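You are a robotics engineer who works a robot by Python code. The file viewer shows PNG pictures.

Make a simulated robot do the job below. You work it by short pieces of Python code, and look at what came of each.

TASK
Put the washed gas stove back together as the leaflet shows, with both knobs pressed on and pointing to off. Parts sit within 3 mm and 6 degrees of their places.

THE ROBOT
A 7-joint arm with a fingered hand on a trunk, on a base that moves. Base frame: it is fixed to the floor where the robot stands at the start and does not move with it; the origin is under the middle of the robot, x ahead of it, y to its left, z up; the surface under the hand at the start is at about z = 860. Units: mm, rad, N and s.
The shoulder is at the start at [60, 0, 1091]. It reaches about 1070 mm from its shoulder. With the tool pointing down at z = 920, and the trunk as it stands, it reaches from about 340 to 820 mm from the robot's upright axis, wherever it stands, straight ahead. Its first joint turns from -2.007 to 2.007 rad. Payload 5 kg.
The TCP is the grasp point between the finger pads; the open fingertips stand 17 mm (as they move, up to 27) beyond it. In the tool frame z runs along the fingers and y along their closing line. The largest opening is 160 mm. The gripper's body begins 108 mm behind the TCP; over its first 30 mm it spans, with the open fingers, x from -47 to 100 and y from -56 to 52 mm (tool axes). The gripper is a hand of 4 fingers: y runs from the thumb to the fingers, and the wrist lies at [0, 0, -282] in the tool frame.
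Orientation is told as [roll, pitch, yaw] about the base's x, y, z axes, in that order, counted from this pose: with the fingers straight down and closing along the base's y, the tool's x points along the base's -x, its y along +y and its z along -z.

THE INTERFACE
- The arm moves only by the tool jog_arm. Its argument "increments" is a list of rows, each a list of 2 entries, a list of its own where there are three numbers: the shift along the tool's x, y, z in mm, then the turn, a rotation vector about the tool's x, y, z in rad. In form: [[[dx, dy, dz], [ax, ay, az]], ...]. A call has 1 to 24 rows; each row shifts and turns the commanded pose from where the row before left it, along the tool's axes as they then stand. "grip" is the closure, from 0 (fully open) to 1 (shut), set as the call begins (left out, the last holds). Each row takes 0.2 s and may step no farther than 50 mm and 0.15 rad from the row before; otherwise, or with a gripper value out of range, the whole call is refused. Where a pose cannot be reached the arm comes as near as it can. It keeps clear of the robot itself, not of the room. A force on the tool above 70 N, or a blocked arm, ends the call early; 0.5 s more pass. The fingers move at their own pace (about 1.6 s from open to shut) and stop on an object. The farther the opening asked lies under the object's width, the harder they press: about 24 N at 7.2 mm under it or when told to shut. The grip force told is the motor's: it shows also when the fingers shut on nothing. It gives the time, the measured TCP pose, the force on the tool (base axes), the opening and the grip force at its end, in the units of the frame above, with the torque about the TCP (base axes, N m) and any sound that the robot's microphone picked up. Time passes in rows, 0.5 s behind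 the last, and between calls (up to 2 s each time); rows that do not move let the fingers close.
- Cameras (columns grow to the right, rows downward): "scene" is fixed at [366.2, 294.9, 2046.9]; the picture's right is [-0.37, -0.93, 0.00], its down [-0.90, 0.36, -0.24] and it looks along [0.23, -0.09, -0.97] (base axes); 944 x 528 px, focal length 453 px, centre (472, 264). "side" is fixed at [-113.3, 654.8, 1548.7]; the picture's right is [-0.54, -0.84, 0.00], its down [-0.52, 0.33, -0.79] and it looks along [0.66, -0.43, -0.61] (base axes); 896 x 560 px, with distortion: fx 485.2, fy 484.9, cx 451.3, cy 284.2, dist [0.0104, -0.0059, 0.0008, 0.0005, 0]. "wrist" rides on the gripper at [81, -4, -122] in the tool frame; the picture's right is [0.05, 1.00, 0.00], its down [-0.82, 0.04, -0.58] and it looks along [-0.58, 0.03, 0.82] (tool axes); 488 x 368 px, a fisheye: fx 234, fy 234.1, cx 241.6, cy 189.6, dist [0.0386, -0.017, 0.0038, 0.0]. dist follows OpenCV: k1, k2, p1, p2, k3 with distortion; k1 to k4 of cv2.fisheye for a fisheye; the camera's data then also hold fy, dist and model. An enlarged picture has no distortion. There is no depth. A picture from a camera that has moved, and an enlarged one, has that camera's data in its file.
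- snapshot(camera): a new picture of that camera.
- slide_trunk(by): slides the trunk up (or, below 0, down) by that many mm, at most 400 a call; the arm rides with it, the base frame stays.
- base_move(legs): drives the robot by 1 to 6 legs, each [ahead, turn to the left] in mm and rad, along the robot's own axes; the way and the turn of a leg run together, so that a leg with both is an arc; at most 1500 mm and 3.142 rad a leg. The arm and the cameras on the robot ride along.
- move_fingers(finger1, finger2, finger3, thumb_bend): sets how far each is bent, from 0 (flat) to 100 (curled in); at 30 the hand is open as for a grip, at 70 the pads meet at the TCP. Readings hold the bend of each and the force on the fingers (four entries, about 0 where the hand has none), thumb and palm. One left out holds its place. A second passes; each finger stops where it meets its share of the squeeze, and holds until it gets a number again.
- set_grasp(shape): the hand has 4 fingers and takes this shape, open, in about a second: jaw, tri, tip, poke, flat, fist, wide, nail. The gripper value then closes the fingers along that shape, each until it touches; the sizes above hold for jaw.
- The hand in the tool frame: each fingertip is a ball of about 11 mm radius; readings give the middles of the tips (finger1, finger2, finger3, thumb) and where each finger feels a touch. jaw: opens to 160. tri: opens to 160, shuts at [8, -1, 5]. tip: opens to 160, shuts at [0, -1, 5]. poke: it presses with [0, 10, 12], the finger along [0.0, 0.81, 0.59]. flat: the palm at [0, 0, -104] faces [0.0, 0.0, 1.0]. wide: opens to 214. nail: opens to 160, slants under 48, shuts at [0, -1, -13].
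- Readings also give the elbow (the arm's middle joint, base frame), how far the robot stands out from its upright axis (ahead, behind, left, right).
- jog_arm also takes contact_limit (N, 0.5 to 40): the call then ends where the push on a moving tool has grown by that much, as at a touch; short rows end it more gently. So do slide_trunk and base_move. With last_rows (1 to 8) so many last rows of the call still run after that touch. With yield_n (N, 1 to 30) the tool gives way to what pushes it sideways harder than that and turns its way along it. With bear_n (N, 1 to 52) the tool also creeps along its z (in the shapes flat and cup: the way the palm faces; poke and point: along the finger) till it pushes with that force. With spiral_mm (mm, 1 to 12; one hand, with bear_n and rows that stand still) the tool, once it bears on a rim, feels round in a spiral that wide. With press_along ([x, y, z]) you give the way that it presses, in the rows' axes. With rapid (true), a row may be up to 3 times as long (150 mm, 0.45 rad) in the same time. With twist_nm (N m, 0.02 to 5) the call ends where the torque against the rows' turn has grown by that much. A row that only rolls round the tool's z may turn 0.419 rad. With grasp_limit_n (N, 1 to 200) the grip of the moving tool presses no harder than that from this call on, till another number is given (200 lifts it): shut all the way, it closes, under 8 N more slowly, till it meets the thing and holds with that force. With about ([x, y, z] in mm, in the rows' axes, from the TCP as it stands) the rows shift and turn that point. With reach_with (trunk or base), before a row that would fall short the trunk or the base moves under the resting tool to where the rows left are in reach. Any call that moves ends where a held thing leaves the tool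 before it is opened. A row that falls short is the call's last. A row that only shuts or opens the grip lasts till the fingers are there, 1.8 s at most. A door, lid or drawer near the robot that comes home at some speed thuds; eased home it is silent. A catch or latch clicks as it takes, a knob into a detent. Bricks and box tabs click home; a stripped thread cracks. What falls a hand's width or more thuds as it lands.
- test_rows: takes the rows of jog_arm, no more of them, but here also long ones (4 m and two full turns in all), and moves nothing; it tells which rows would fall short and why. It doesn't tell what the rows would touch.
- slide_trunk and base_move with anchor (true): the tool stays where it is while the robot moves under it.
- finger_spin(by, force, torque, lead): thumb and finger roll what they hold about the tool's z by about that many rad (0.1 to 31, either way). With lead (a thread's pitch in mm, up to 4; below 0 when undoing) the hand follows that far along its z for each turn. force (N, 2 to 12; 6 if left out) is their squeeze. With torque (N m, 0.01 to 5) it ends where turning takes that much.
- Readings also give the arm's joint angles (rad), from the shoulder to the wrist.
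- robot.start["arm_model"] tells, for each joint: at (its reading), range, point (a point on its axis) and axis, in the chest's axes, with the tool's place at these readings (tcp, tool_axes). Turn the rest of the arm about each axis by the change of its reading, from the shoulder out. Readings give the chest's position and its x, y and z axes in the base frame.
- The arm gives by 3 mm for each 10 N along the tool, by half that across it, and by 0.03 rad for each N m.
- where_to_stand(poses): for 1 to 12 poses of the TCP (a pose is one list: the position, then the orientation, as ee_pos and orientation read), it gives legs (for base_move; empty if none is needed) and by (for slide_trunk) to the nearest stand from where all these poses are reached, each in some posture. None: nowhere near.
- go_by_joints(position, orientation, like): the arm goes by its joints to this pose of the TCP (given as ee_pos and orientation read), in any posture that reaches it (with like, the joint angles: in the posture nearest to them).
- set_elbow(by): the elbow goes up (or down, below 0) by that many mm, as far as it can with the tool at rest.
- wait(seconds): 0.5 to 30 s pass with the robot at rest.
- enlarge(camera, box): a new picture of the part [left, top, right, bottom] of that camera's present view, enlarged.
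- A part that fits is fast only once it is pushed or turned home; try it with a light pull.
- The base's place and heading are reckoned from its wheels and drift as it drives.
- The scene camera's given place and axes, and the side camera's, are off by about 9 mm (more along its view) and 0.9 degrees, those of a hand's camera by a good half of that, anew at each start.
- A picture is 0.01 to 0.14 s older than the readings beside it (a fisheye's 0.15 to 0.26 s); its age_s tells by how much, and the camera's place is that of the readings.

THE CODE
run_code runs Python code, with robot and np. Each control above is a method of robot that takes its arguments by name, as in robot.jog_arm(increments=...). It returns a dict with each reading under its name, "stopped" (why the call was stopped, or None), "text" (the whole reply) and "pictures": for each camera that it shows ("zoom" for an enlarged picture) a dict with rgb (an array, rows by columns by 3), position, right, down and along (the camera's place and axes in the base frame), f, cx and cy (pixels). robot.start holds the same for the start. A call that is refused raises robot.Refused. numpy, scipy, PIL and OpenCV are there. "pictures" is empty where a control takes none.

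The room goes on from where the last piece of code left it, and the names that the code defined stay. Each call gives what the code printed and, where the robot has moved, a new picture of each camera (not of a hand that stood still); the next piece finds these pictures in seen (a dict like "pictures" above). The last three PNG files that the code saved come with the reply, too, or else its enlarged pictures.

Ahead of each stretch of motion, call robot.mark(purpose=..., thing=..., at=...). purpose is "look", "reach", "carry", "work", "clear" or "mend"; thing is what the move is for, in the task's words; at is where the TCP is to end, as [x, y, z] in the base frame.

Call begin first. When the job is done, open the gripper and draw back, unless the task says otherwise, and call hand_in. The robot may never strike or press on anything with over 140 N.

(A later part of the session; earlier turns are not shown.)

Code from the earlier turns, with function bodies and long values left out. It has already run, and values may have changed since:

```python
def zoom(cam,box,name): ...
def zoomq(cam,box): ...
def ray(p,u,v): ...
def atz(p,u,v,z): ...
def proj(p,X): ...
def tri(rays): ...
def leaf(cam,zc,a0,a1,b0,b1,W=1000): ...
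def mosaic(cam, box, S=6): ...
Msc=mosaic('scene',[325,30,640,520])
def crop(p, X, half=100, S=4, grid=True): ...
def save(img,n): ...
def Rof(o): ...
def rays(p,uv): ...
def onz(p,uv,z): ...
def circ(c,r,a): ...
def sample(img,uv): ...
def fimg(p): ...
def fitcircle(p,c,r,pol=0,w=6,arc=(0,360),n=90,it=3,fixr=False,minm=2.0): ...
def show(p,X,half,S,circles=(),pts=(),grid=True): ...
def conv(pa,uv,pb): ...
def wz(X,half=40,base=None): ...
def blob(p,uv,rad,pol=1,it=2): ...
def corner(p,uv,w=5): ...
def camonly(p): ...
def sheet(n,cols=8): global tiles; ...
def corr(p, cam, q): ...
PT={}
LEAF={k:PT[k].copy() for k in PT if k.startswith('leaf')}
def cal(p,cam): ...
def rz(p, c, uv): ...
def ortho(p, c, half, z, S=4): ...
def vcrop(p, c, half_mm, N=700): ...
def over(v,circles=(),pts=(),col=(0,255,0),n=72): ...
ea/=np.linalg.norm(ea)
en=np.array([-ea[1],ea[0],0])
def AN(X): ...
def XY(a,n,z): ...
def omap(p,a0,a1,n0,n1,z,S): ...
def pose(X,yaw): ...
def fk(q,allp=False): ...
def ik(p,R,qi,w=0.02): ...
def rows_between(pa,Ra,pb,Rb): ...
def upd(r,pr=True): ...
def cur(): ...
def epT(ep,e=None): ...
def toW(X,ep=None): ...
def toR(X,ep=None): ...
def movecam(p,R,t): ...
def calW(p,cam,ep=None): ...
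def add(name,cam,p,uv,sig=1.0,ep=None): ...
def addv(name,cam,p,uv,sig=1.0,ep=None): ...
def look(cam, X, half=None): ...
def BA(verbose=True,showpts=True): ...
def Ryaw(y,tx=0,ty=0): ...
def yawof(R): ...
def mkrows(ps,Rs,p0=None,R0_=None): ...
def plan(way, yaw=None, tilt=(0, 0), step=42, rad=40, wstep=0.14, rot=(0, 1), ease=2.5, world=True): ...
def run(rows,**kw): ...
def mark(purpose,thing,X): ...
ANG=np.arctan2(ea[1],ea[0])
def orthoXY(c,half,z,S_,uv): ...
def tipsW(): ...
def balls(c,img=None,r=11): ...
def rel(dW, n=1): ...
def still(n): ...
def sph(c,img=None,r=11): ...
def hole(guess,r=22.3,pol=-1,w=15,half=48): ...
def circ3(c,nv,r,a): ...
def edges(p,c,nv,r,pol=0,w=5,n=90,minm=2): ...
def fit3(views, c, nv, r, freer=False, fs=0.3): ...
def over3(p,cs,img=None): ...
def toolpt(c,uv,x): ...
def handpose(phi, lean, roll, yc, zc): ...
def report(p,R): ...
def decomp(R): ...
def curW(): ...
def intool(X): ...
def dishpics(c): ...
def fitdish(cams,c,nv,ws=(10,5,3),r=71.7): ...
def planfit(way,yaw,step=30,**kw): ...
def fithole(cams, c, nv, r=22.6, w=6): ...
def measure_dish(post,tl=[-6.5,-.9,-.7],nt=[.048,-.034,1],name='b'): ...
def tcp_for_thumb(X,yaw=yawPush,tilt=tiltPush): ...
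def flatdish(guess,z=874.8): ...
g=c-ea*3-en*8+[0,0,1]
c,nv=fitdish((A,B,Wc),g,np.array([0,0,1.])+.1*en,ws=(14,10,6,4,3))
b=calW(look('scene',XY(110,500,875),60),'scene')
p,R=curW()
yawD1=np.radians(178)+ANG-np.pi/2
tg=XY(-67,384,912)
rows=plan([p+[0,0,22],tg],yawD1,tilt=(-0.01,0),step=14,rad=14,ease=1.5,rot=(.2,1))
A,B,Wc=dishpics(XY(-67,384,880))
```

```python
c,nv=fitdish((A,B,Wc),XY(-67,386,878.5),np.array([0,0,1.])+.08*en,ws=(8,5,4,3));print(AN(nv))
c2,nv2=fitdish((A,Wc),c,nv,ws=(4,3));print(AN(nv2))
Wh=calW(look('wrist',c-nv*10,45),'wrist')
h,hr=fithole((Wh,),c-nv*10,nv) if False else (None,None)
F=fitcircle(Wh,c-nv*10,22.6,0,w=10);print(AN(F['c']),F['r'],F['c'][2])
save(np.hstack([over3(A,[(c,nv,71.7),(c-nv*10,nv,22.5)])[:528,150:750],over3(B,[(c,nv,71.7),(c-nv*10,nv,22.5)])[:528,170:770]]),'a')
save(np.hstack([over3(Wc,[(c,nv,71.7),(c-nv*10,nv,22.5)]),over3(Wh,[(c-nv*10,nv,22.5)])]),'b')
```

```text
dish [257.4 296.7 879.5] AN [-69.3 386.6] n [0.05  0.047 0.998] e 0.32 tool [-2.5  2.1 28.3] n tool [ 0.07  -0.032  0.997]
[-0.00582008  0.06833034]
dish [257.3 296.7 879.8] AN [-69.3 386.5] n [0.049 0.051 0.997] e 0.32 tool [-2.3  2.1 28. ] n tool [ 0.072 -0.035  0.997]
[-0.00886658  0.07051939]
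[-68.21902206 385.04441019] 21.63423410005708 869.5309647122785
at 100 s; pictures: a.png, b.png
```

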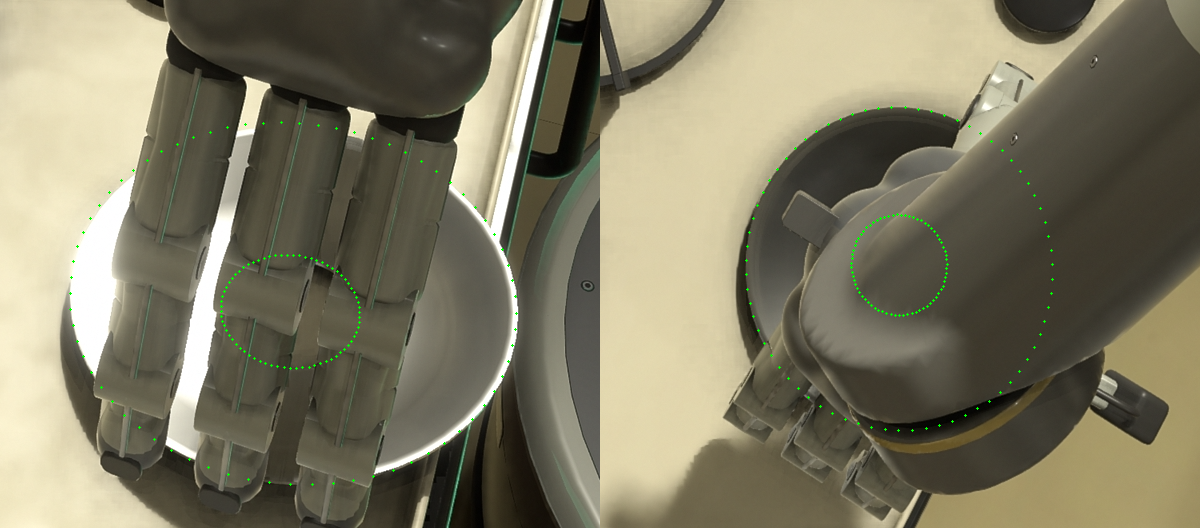

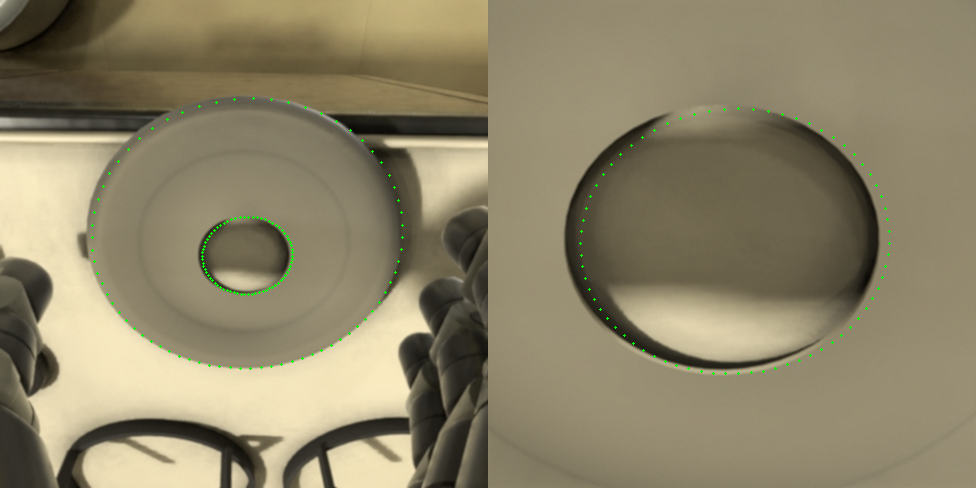

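```python
yawD1=np.radians(166)+ANG-np.pi/2
cD=XY(-67.2,385.5,879);Rg=Ryaw(yawD1)
tg=cD+Rg[:,1]*1.0
rows=plan([[tg[0],tg[1],897],[tg[0],tg[1],883]],yawD1,tilt=(-0.017,0),step=6,rad=4,ease=1,rot=(0,.5),wstep=.1)
r=run(rows,grip=0.03)
if not r['stopped']: r=run(still(5),bear_n=4)
print(intool(cD),[ (AN(t).round(1),t[2].round(1)) for t in tipsW()])
```

```text
stopped: None | pos [269.3, 307.5, 883.0] ori [0.016, 0.005, 0.43] F [0.0, 0.0, -0.1] T [0.01, 0.0, 0.0] w 153.8 gf 0.0
  world [257.3 295.7 883. ] aim err [-0.1  0.5  0. ] tips [[30.4, 87.6, 6.1], [-0.5, 89.3, 6.5], [-30.0, 88.0, 6.1], [0.1, -90.3, 3.6]] ff [0.0, 0.1, 0.1, 0.0, 0.0, 0.0]
   joints allow a turn about the tool's z of [4.538, -2.967]
stopped: None | pos [268.9, 307.8, 880.0] ori [0.011, 0.004, 0.431] F [-0.5, 1.4, 3.8] T [-0.33, -0.14, 0.02] w 155.6 gf 0.1
  world [256.9 296.  880. ] aim err [-0.4  0.3 -3. ] tips [[30.4, 87.6, 6.1], [-0.5, 89.3, 6.5], [-30.0, 88.0, 6.1], [0.1, -90.3, 3.6]] ff [0.0, 0.0, 0.0, 0.1, 4.1, 0.0]
   mean force [-0.18, 0.38, 1.81]
   touch [None, None, None, [-0.4, -91.2, 15.3]]
   joints allow a turn about the tool's z of [4.538, -2.967]
[-0.17158445 -1.92098691  0.97825041] [(array([-161.4,  376.7]), np.float64(875.0)), (array([-155.9,  407.2]), np.float64(874.5)), (array([-147.7,  435.6]), np.float64(874.7)), (array([ 18.6, 364.5]), np.float64(875.4))]
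at 103 s; pictures: scene, wrist, side
```

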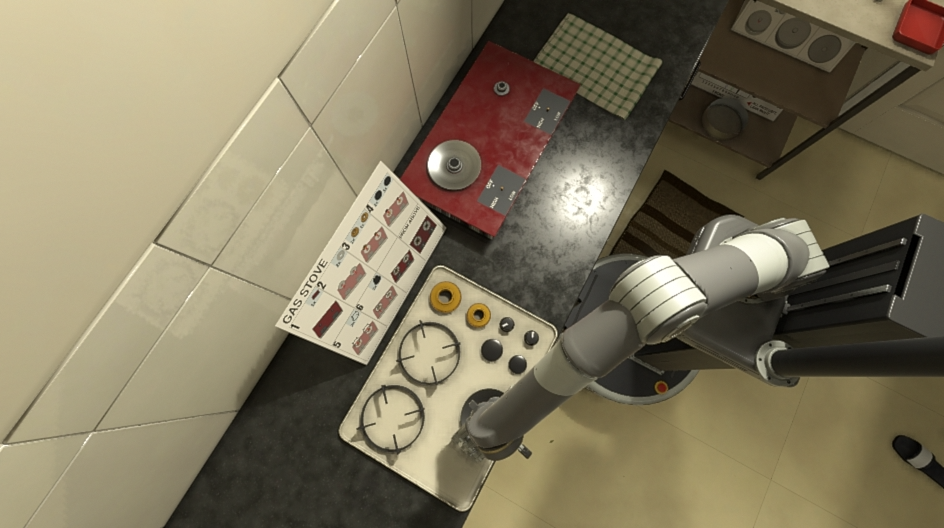

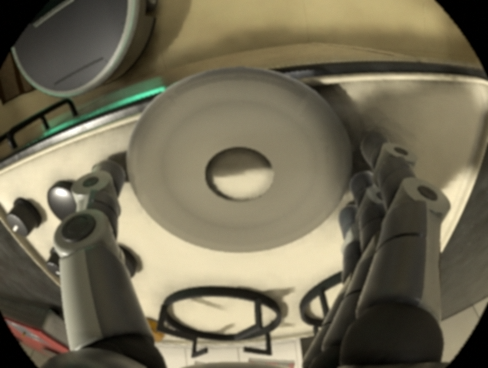

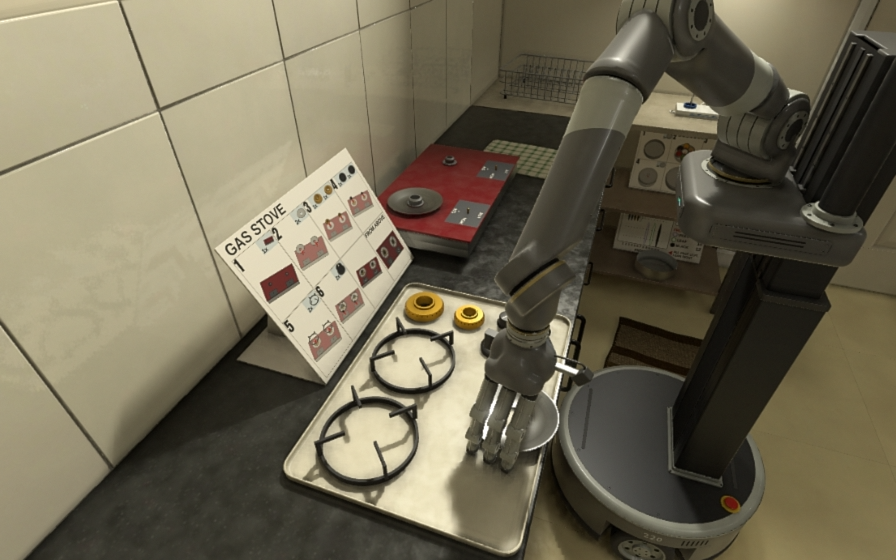

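```python
rows=still(7);rows[0]=[[0.,0.,-0.8],[-0.003,0.,0.]]
r=run(rows,grip=0.3,grasp_limit_n=8)
p,R=curW()
A,B,Wc=dishpics(cD)
c,nv=fitdish((Wc,B),cD,np.array([0,0,1.])+.08*en,ws=(8,5,4,3));print(AN(nv))
save(np.hstack([over3(A,[(c,nv,71.7),(c-nv*10,nv,22.5)])[:488,150:850],over3(Wc,[(c,nv,71.7),(c-nv*10,nv,22.5)])]),'a')
```

```text
stopped: None | pos [269.2, 308.1, 881.2] ori [0.013, 0.006, 0.429] F [0.0, -1.4, 5.1] T [-0.13, -0.01, -0.03] w 130.5 gf 8.0
  world [257.2 296.3 881.2] aim err [0.3 0.3 1.2] tips [[30.3, 70.0, 7.0], [0.0, 79.3, 6.3], [-29.8, 73.2, 5.5], [1.2, -82.4, 3.8]] ff [2.4, 1.8, 3.3, 0.0, 8.6, 0.1]
   mean force [0.04, -0.18, 4.73]
   touch [[26.5, 73.9, 18.4], [0.2, 71.1, 0.1], [-29.0, 64.8, 1.9], [-3.3, -78.0, 7.7]]
   joints allow a turn about the tool's z of [4.538, -2.967]
dish [262.  295.4 879.7] AN [-65.4 389.4] n [0.069 0.003 0.998] e 0.13 tool [-4.  -2.9  1.4] n tool [0.057 0.014 0.998]
[0.04122322 0.05525484]
at 104 s; pictures: scene, wrist, side, a.png
```

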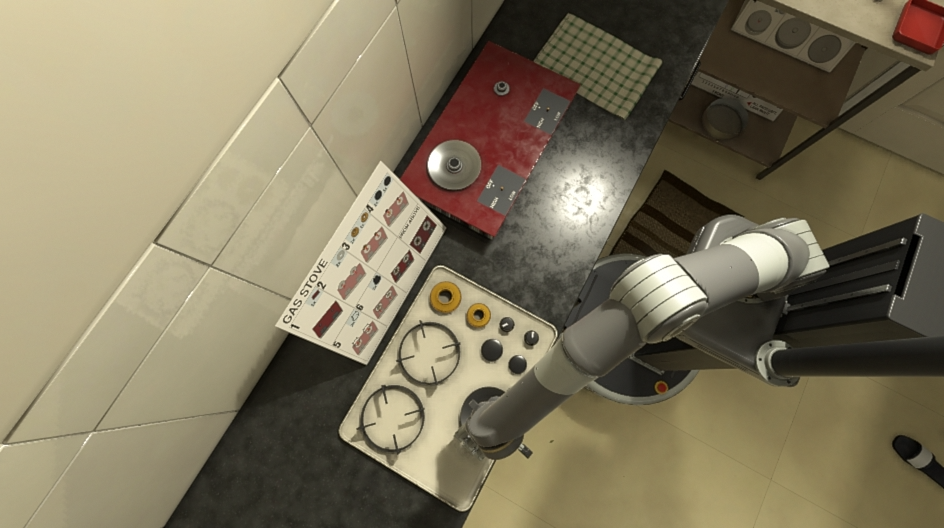

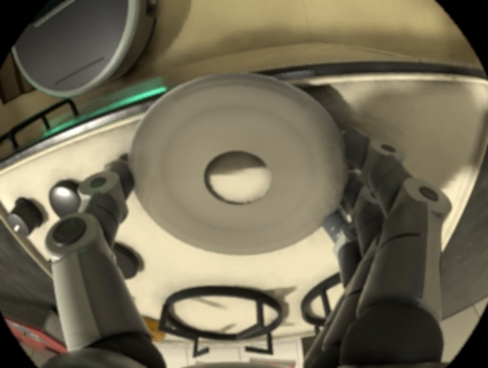

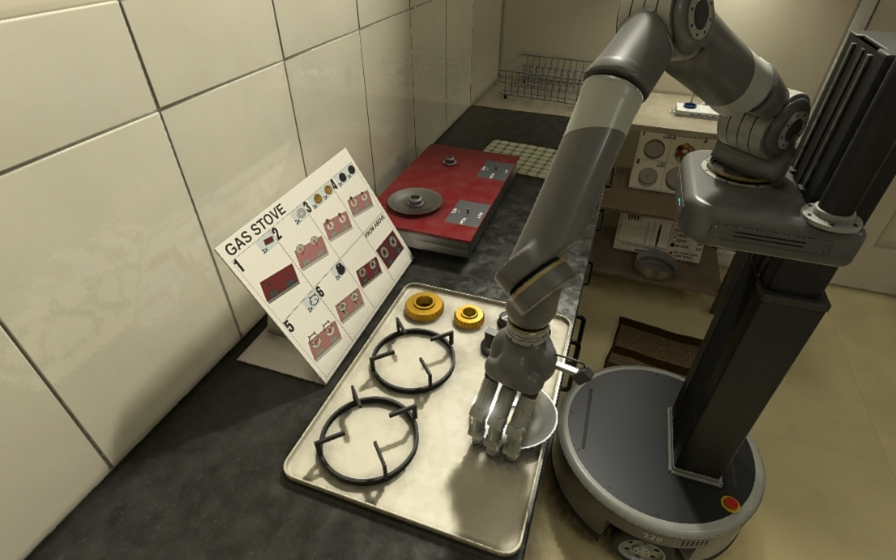

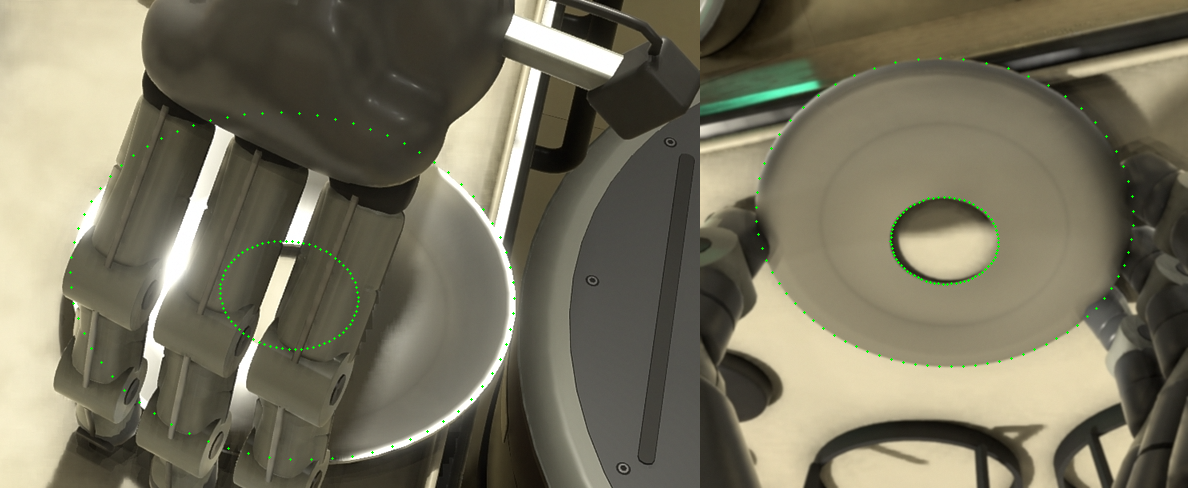

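```python
mark('carry','second drip dish',[*PT['postR'][:2],945])
r=run(rel([0,0,5],3)+rel([0,0,9],3))
p,R=curW()
A,B,Wc=dishpics(p+R@[-4,-2.9,1.4])
c,nv=fitdish((Wc,B),p+R@[-4,-2.9,1.4],-R@[.057,.014,1],ws=(8,5,4,3));print(AN(nv))
save(np.hstack([over3(A,[(c,nv,71.7),(c-nv*10,nv,22.5)])[:488,150:850],over3(Wc,[(c,nv,71.7),(c-nv*10,nv,22.5)])]),'a')
```

```text
stopped: None | pos [269.8, 307.4, 892.7] ori [0.017, 0.005, 0.429] F [0.4, -0.4, -0.6] T [0.01, 0.0, 0.01] w 130.0 gf 8.4
  world [257.8 295.6 892.7] aim err [ 0.6 -0.7  2.5] tips [[30.2, 69.7, 6.7], [0.0, 79.3, 6.3], [-29.8, 73.2, 5.5], [0.2, -80.7, 3.3]] ff [1.8, 2.3, 3.8, 0.0, 7.9, 0.0]
   touch [[28.1, 61.7, -1.4], [-0.5, 70.9, -0.3], [-29.1, 65.1, 2.3], [-2.6, -71.1, 1.8]]
   joints allow a turn about the tool's z of [4.538, -2.967]
dish [262.1 296.2 892.1] AN [-66. 390.] n [ 0.059 -0.01   0.998] e 0.2 tool [-4.1 -1.3  0.5] n tool [0.044 0.017 0.999]
[0.04506867 0.03991328]
at 106 s; pictures: scene, wrist, side, a.png
```

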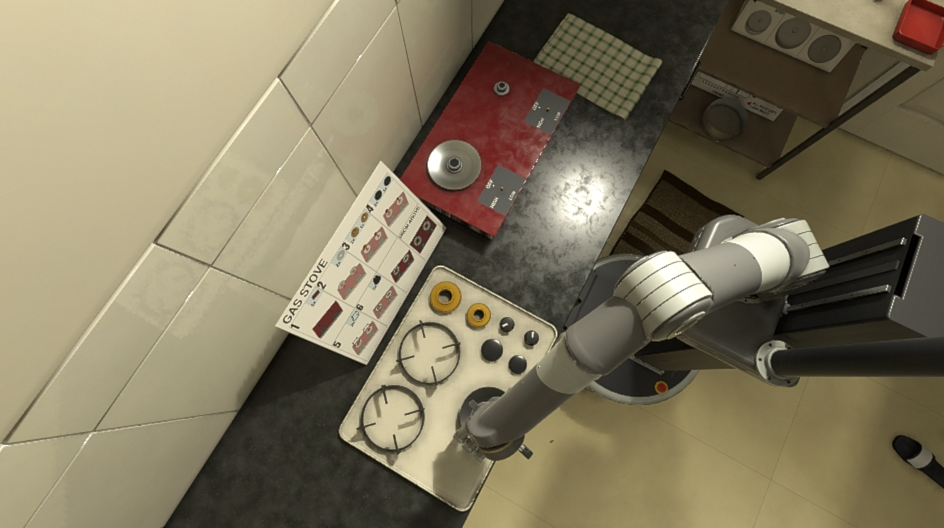

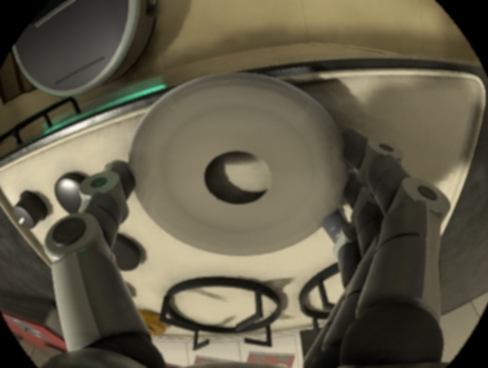

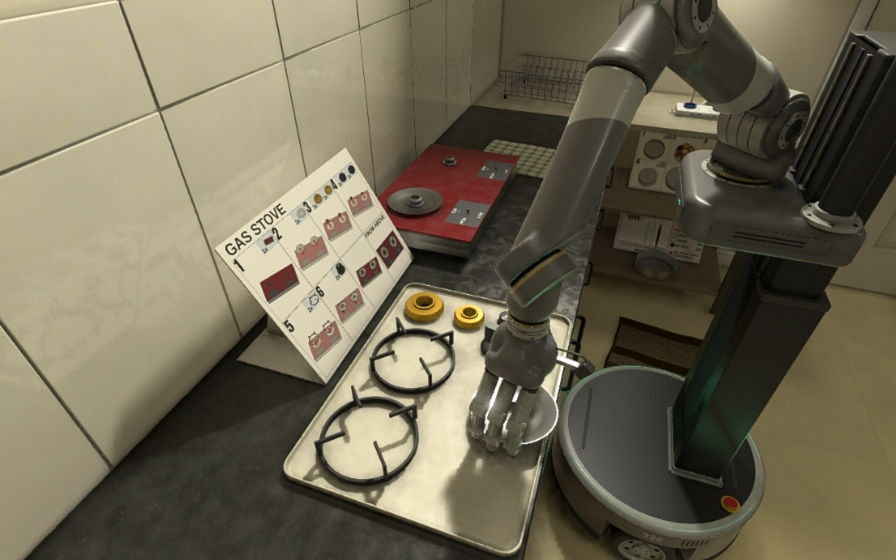

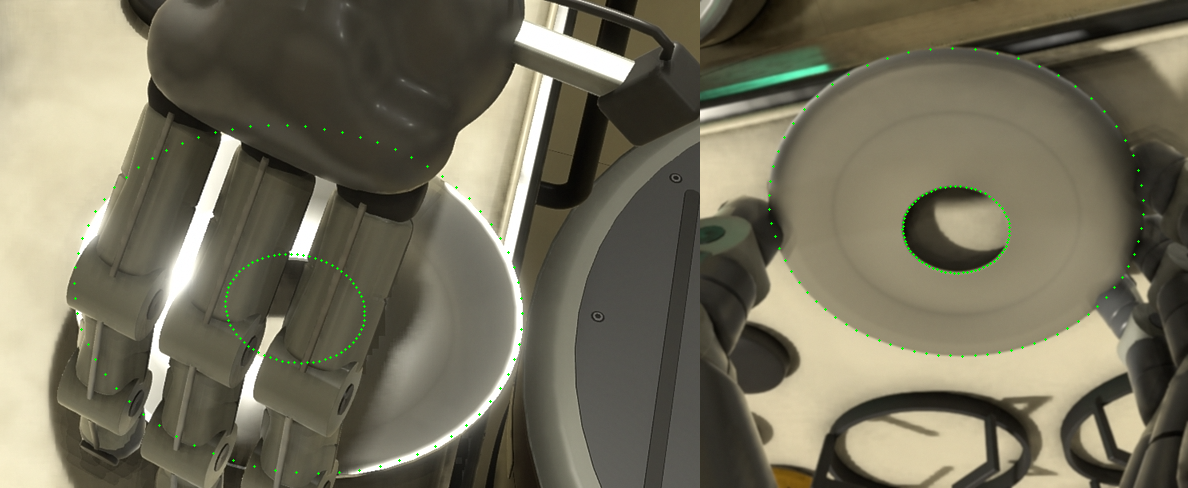

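```python
p,R=curW()
way=[[p[0]+3,p[1]+2,922],XY(150,420,926),XY(330,450,940)]
rows=planfit(way,0.0,tilt=(-0.01,0),step=30,rad=40,ease=3,rot=(.1,1))
r=run(rows)
```

```text
rows 17 step 30.0
stopped: None | pos [566.9, 33.5, 938.7] ori [0.006, 0.002, -0.008] F [-0.1, -0.1, -0.8] T [0.03, 0.02, 0.05] w 129.4 gf 7.7
  world [558.   25.2 938.7] aim err [ 0.6 -0.6 -1.3] tips [[30.9, 68.1, 6.8], [0.0, 79.3, 6.3], [-30.5, 71.9, 6.0], [0.3, -82.7, 3.6]] ff [1.5, 2.6, 4.2, 0.1, 8.3, 0.1]
   touch [[27.8, 62.1, -1.3], [-0.4, 71.2, 0.3], [-28.9, 64.9, 1.7], [-2.1, -71.8, 4.3]]
   joints allow a turn about the tool's z of [5.411, -3.142]
at 110 s; pictures: scene, wrist, side
```

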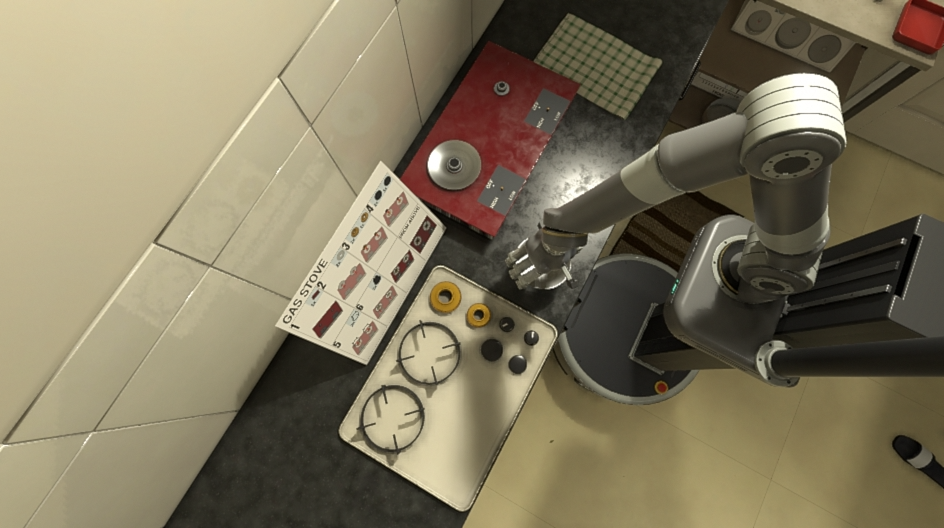

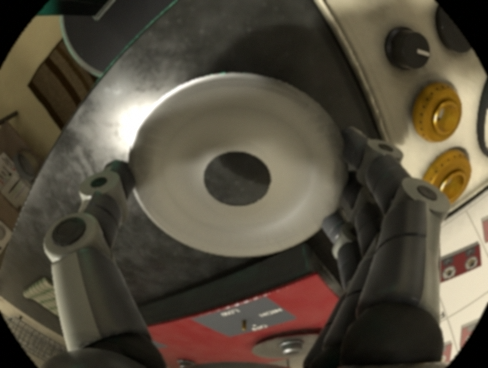

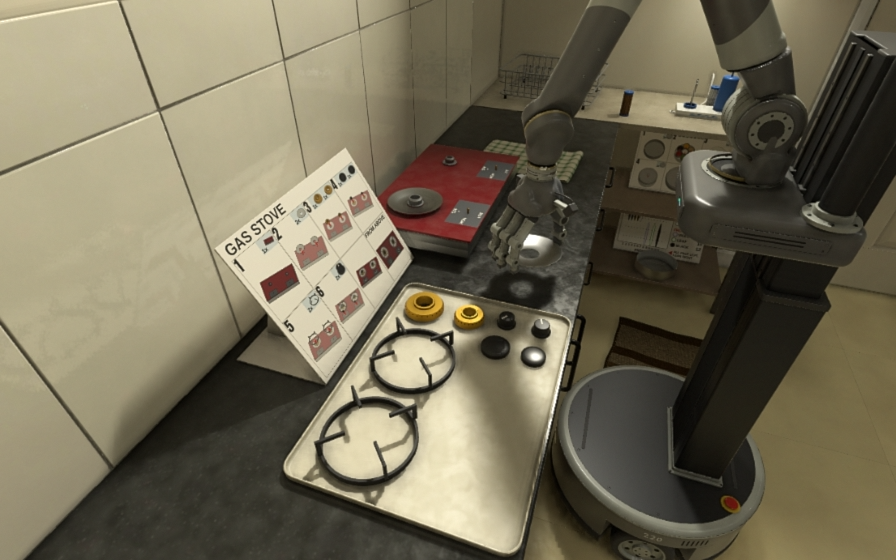

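```python
Csc=cal(Msc,'scene')
save(omap(Csc,280,540,520,760,927.7,3.5),'a')
p,R=curW()
A,B,Wc=dishpics(p+R@[-4,-1.3,1.4])
c,nv=fitdish((Wc,A),p+R@[-4,-1.3,1.4],-R@[.044,.03,1],ws=(8,5,4,3));print(AN(nv))
save(np.hstack([over3(A,[(c,nv,71.7),(c-nv*10,nv,22.5)])[:488,150:850],over3(Wc,[(c,nv,71.7),(c-nv*10,nv,22.5)])]),'b')
print({k:(AN(v).round(0),v[2].round(0)) for k,v in LEAF.items()})
```

```text
dish [563.5  22.5 936.4] AN [336.3 452.7] n [ 0.02  -0.03   0.999] e 0.38 tool [-5.5 -2.7  2.2] n tool [0.018 0.024 1.   ]
[ 0.03613856 -0.00304847]
{'leafBL': (array([-108.,  723.]), np.float64(864.0)), 'leafBR': (array([308., 726.]), np.float64(866.0)), 'leafTL': (array([-109.,  875.]), np.float64(1123.0)), 'leafTR': (array([310., 879.]), np.float64(1124.0))}
at 110 s; pictures: a.png, b.png
```

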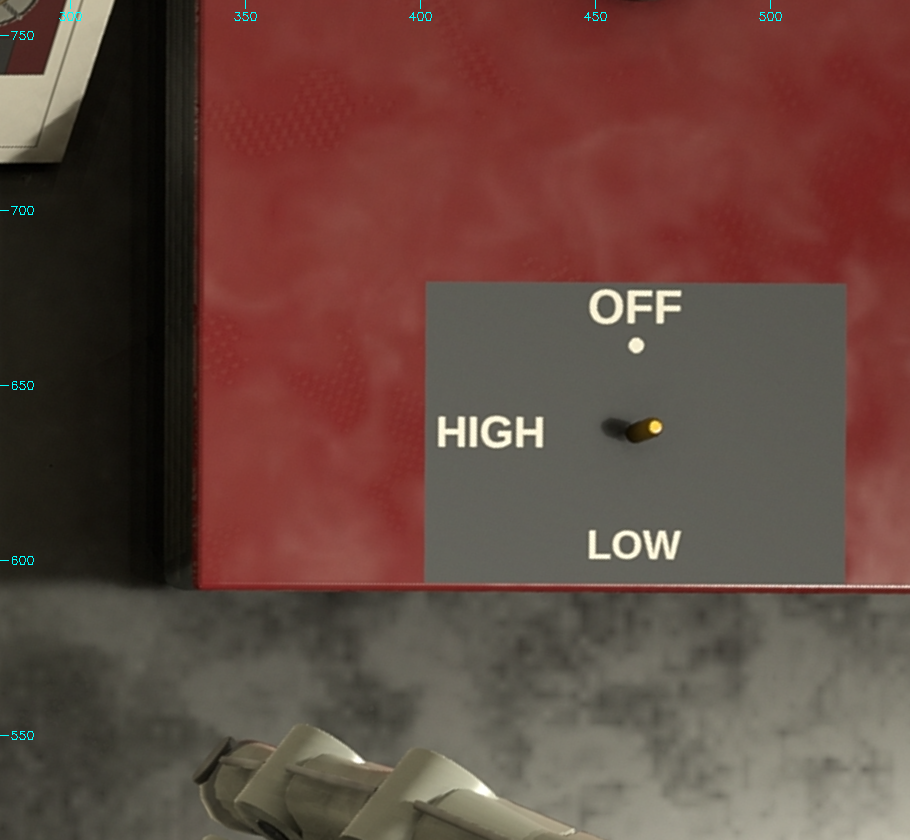

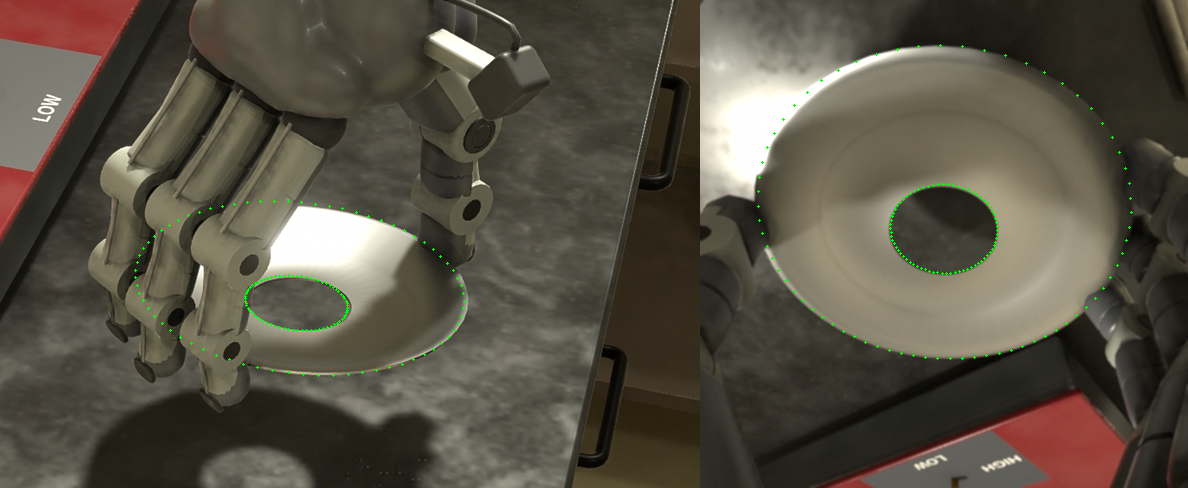

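```python
yawC=np.radians(144)+ANG-np.pi/2;Rg=Ryaw(yawC)
cC=XY(361,617,939);tg=cC-Rg@np.array([-5,-2.7,2.2])
mark('mend','second drip dish',tg)
p,R=curW()
way=[p+en*25+[0,0,16],[tg[0],tg[1],955],[tg[0],tg[1],941.0]]
rows=planfit(way,yawC,tilt=(-0.02,0.01),step=36,rad=20,ease=2,rot=(0,.7))
r=run(rows)
```

```text
rows 7 step 36.0
stopped: None | pos [711.7, 113.5, 942.7] ori [0.026, 0.006, 0.032] F [-0.6, -0.5, 1.3] T [-0.07, -0.01, -0.03] w 129.0 gf 7.8
  world [701.9 106.8 942.7] aim err [ 0.1 -2.1  1.7] tips [[30.9, 68.1, 6.8], [0.0, 79.3, 6.3], [-30.5, 71.9, 6.0], [0.3, -82.7, 3.6]] ff [1.9, 2.5, 3.8, 0.1, 8.5, 0.0]
   touch [[27.9, 63.2, -1.2], [-0.5, 70.5, -0.6], [-29.3, 64.4, -0.6], [-2.0, -72.8, 2.7]]
   joints allow a turn about the tool's z of [5.411, -2.618]
at 112 s; pictures: scene, wrist, side
```

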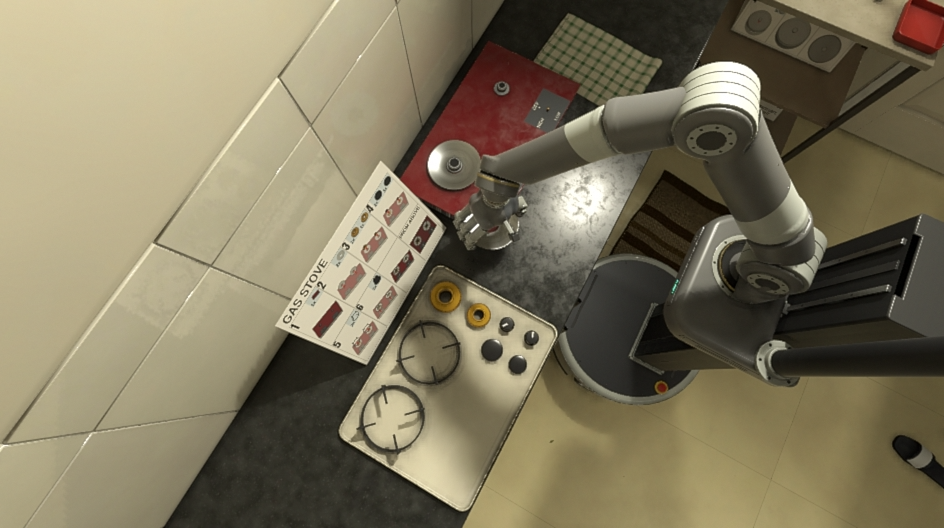

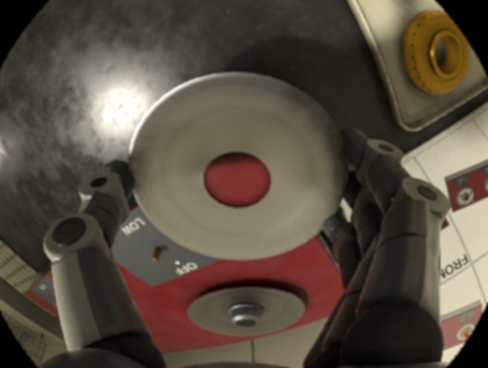

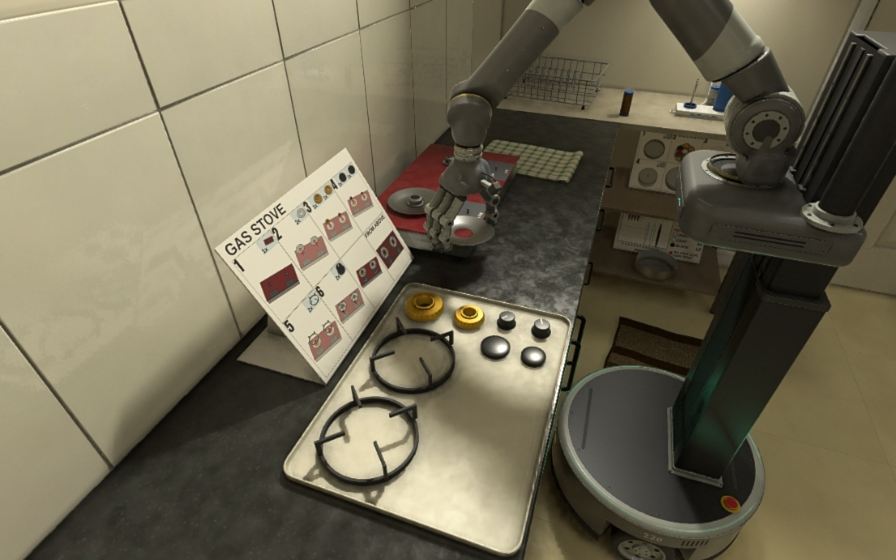

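```python
p,R=curW()
A,B,Wc=dishpics(p+R@[-5,-2.5,1.4])
c,nv=fitdish((Wc,A,B),p+R@[-5,-2.5,1.4],-R@[.02,.03,1],ws=(8,5,4,3));print(AN(nv))
tiltC=(-0.045,0);Rg=Ryaw(yawC,*tiltC)
tg=np.array([c[0],c[1],939.2])-Rg@np.array([0,-1.5,-2.3])
rows=plan([tg],yawC,tilt=tiltC,step=4,ease=0)
r=run([[[0.,0.,0.],[0.,0.,0.]]]*2+rows,grip=0.04)
A,B,Wc=dishpics(c)
c,nv=fitdish((Wc,A,B),c,np.array([0,0,1.]),ws=(8,5,4,3));print(AN(nv))
save(np.hstack([over3(A,[(c,nv,71.7),(c-nv*10,nv,22.5)])[:488,150:850],over3(Wc,[(c,nv,71.7),(c-nv*10,nv,22.5)])]),'b')
```

```text
dish [705.9 104.8 941.2] AN [361.6 615.2] n [ 0.015 -0.049  0.999] e 0.32 tool [-3.9 -2.2  1.4] n tool [0.007 0.023 1.   ]
[ 0.04743414 -0.01892231]
stopped: None | pos [714.1, 114.9, 937.3] ori [0.04, 0.0, 0.041] F [-0.2, -0.6, 0.1] T [0.02, 0.0, 0.03] w 152.6 gf 0.1
  world [704.3 108.2 937.3] aim err [-1.5  1.8  0.3] tips [[30.2, 87.2, 6.7], [0.1, 87.0, 6.3], [-29.8, 87.8, 6.1], [0.3, -89.0, 4.1]] ff [0.0, 0.1, 0.0, 0.1, 0.0, 0.1]
   joints allow a turn about the tool's z of [5.411, -2.618]
dish [706.  104.9 938.3] AN [361.6 615.3] n [-0.014  0.005  1.   ] e 0.26 tool [-1.5 -3.4 -1.1] n tool [-0.013 -0.046  0.999]
[-0.0123792  -0.00763628]
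at 114 s; pictures: scene, wrist, side, b.png
```

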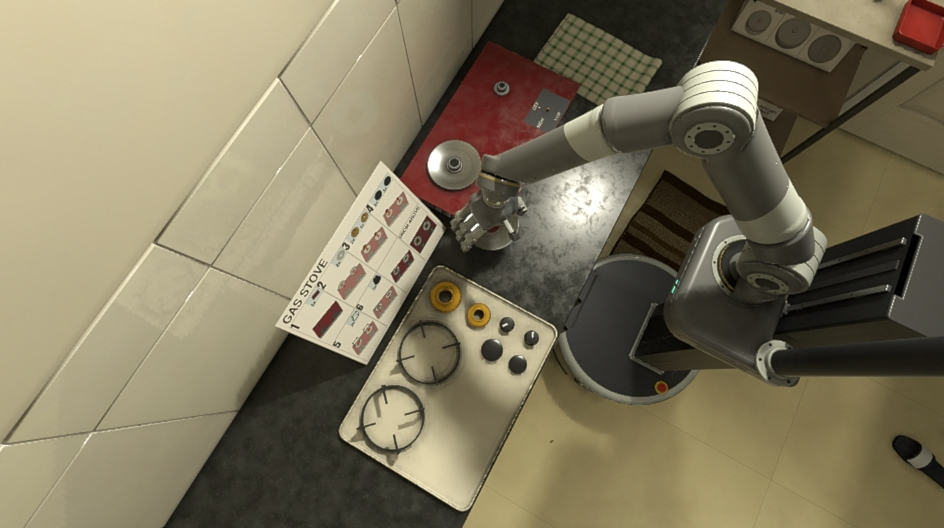

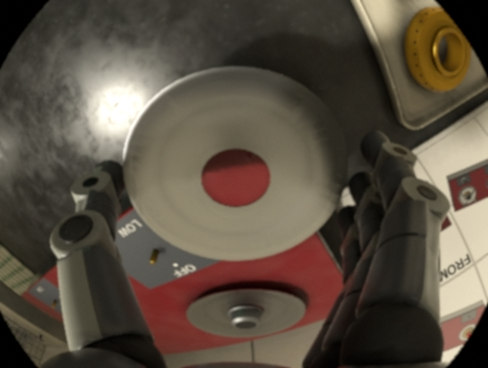

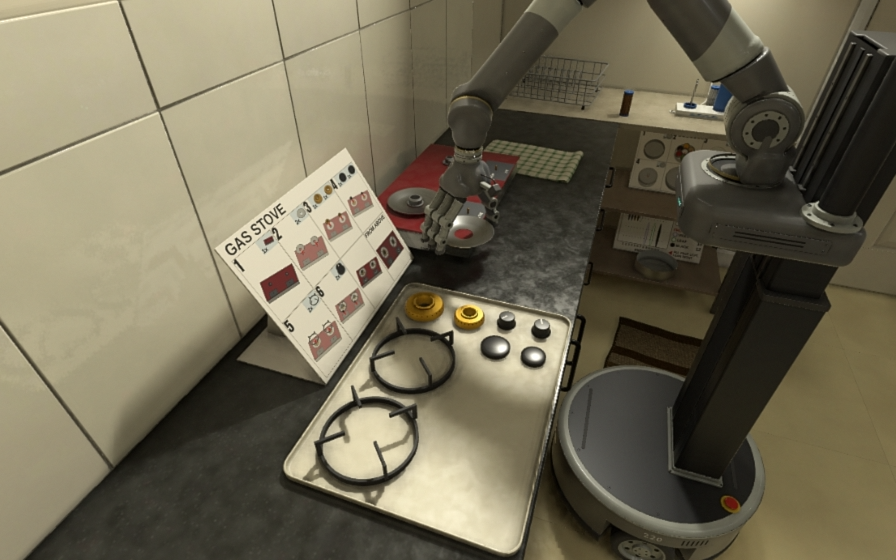

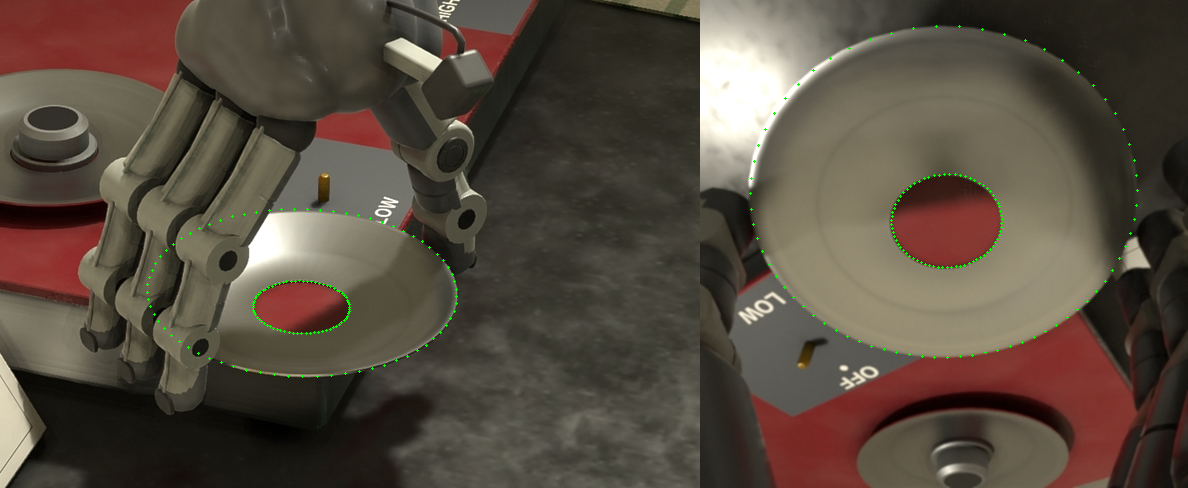

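```python
p,R=curW()
r=run(rel(R@np.array([-1,-1.5,0.3]),1)+[[[0.,0.,0.],[0.,0.,0.]]]*5,grip=0.3,grasp_limit_n=9)
mark('carry','second drip dish',[*PT['postR'][:2],945])
if not r['stopped'] and r['finger forces'][4]>6:
    r=run(rel([0,0,5],2)+rel([0,0,15],2))
p,R=curW()
A,B,Wc=dishpics(p+R@[-.5,-2,-2])
c,nv=fitdish((Wc,A,B),p+R@[-.5,-2,-2],-R@[0,-.04,1],ws=(8,5,4,3));print(AN(nv))
save(np.hstack([over3(A,[(c,nv,71.7),(c-nv*10,nv,22.5)])[:488,150:850],over3(Wc,[(c,nv,71.7),(c-nv*10,nv,22.5)])]),'b')
```

```text
stopped: None | pos [715.5, 112.1, 937.7] ori [0.04, 0.0, 0.041] F [-1.0, 0.2, -0.2] T [-0.04, 0.0, 0.01] w 132.5 gf 9.5
  world [705.7 105.5 937.7] aim err [ 0.3 -1.4  0.8] tips [[30.5, 72.4, 6.8], [0.0, 80.1, 5.8], [-29.6, 73.9, 6.8], [0.3, -80.1, 5.6]] ff [1.5, 4.8, 2.0, 0.0, 8.0, 0.1]
   mean force [0.16, 0.06, 0.03]
   touch [[27.2, 65.1, -1.2], [1.8, 71.7, -1.3], [-29.3, 65.3, -1.2], [-2.5, -70.2, -4.9]]
   joints allow a turn about the tool's z of [5.411, -2.618]
stopped: None | pos [716.3, 111.4, 956.4] ori [0.04, 0.0, 0.041] F [1.3, 0.0, -0.9] T [-0.01, 0.02, -0.01] w 132.1 gf 9.1
  world [706.5 104.8 956.4] aim err [ 0.8 -0.7  3.7] tips [[30.5, 72.4, 6.8], [0.0, 80.1, 5.8], [-29.6, 73.9, 6.8], [0.3, -80.1, 5.6]] ff [1.5, 4.8, 1.9, 0.0, 8.1, 0.0]
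   touch [[27.3, 64.7, -1.2], [2.3, 71.7, -1.5], [-29.0, 66.3, -1.6], [-2.5, -69.8, -4.0]]
   joints allow a turn about the tool's z of [5.411, -2.618]
dish [706.6 105.2 958.5] AN [361.8 616. ] n [-0.033 -0.02   0.999] e 0.32 tool [-0.1  0.5 -2.1] n tool [-0.034 -0.021  0.999]
[-0.00503016 -0.03848817]
at 117 s; pictures: scene, wrist, side, b.png
```

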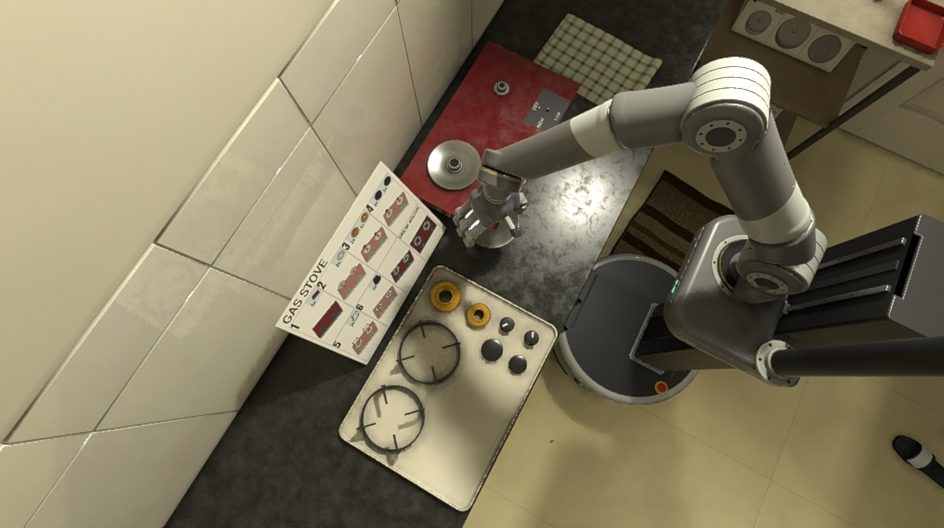

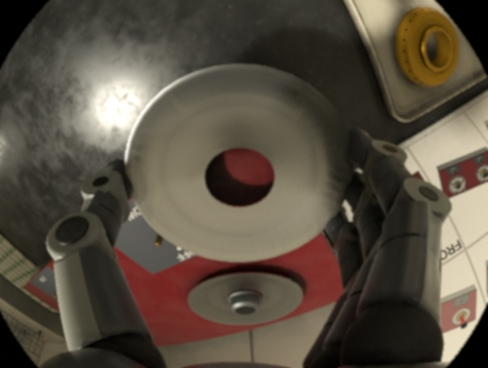

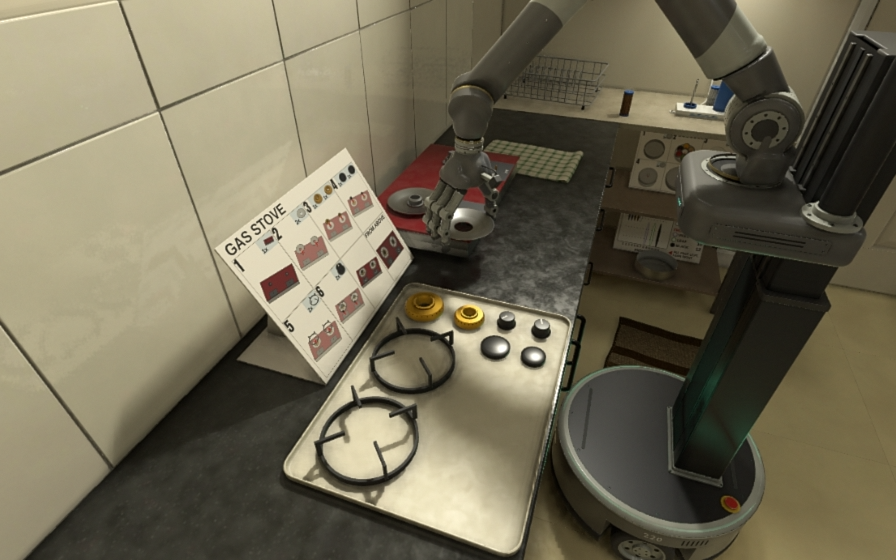

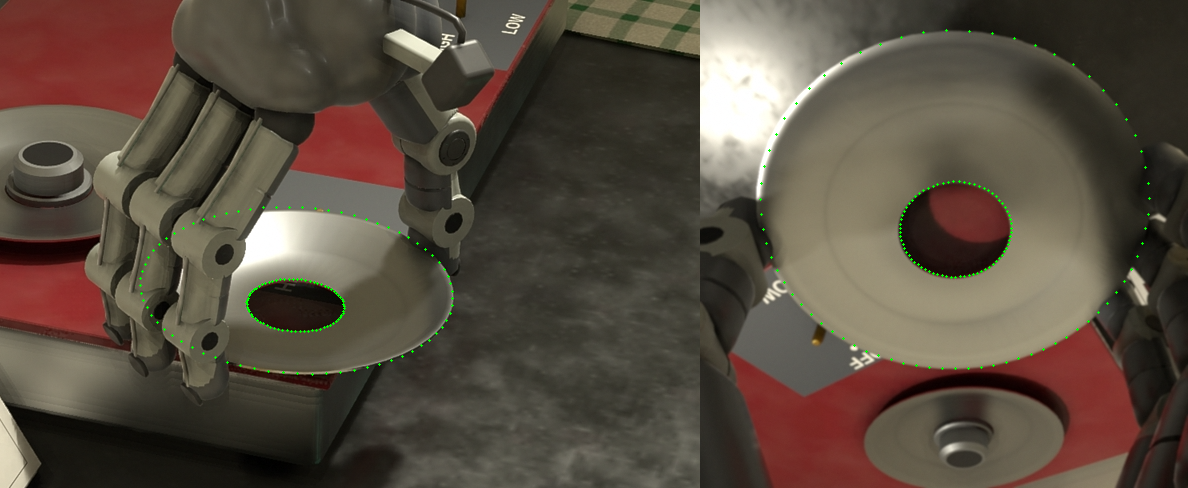

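```python
p,R=curW();yawP=-0.95
off=Ryaw(yawP)@np.array([0,0.3,0]);tg=PT['postR']-off
way=[[p[0]+8,p[1]-5,978],[tg[0],tg[1],978],[tg[0],tg[1],951]]
rows=planfit(way,yawP,tilt=(0,0),step=32,rad=14,ease=3.5,rot=(.05,.8))
r=run(rows)
c,nv,h=measure_dish(PT['postR'],tl=[0,.3,-2.1],nt=[-.02,-.021,1])
```

```text
rows 17 step 32.0
stopped: None | pos [1074.2, -77.1, 948.1] ori [0.004, 0.005, -0.955] F [-0.4, 0.2, -0.8] T [0.01, -0.01, -0.03] w 131.2 gf 9.0
  world [1066.5  -79.6  948.1] aim err [ 0.1  0.9 -2.9] tips [[30.5, 72.4, 6.8], [-0.4, 79.7, 6.1], [-30.3, 72.6, 7.5], [-0.1, -80.9, 3.7]] ff [1.1, 4.2, 2.2, 0.1, 7.3, 0.1]
   touch [[26.8, 64.8, -1.2], [1.7, 71.9, -0.7], [-29.0, 66.7, -0.7], [-2.1, -70.0, -4.9]]
   joints allow a turn about the tool's z of [4.014, -2.443]
dish [1067.   -80.4  951.2] AN [732.6 780. ] n [0.017 0.022 1.   ] e 0.26 tool [-0.9 -0.  -3.1] n tool [-0.012 -0.031  0.999]
hole [1067.4  -80.6  941.5] r 22.5 e 0.23
rim-based hole - post [ 0.2 -0.3 -5.8] hole - post [ 0.7 -0.3 -5.5]
at 120 s; pictures: scene, wrist, side, b.png
```

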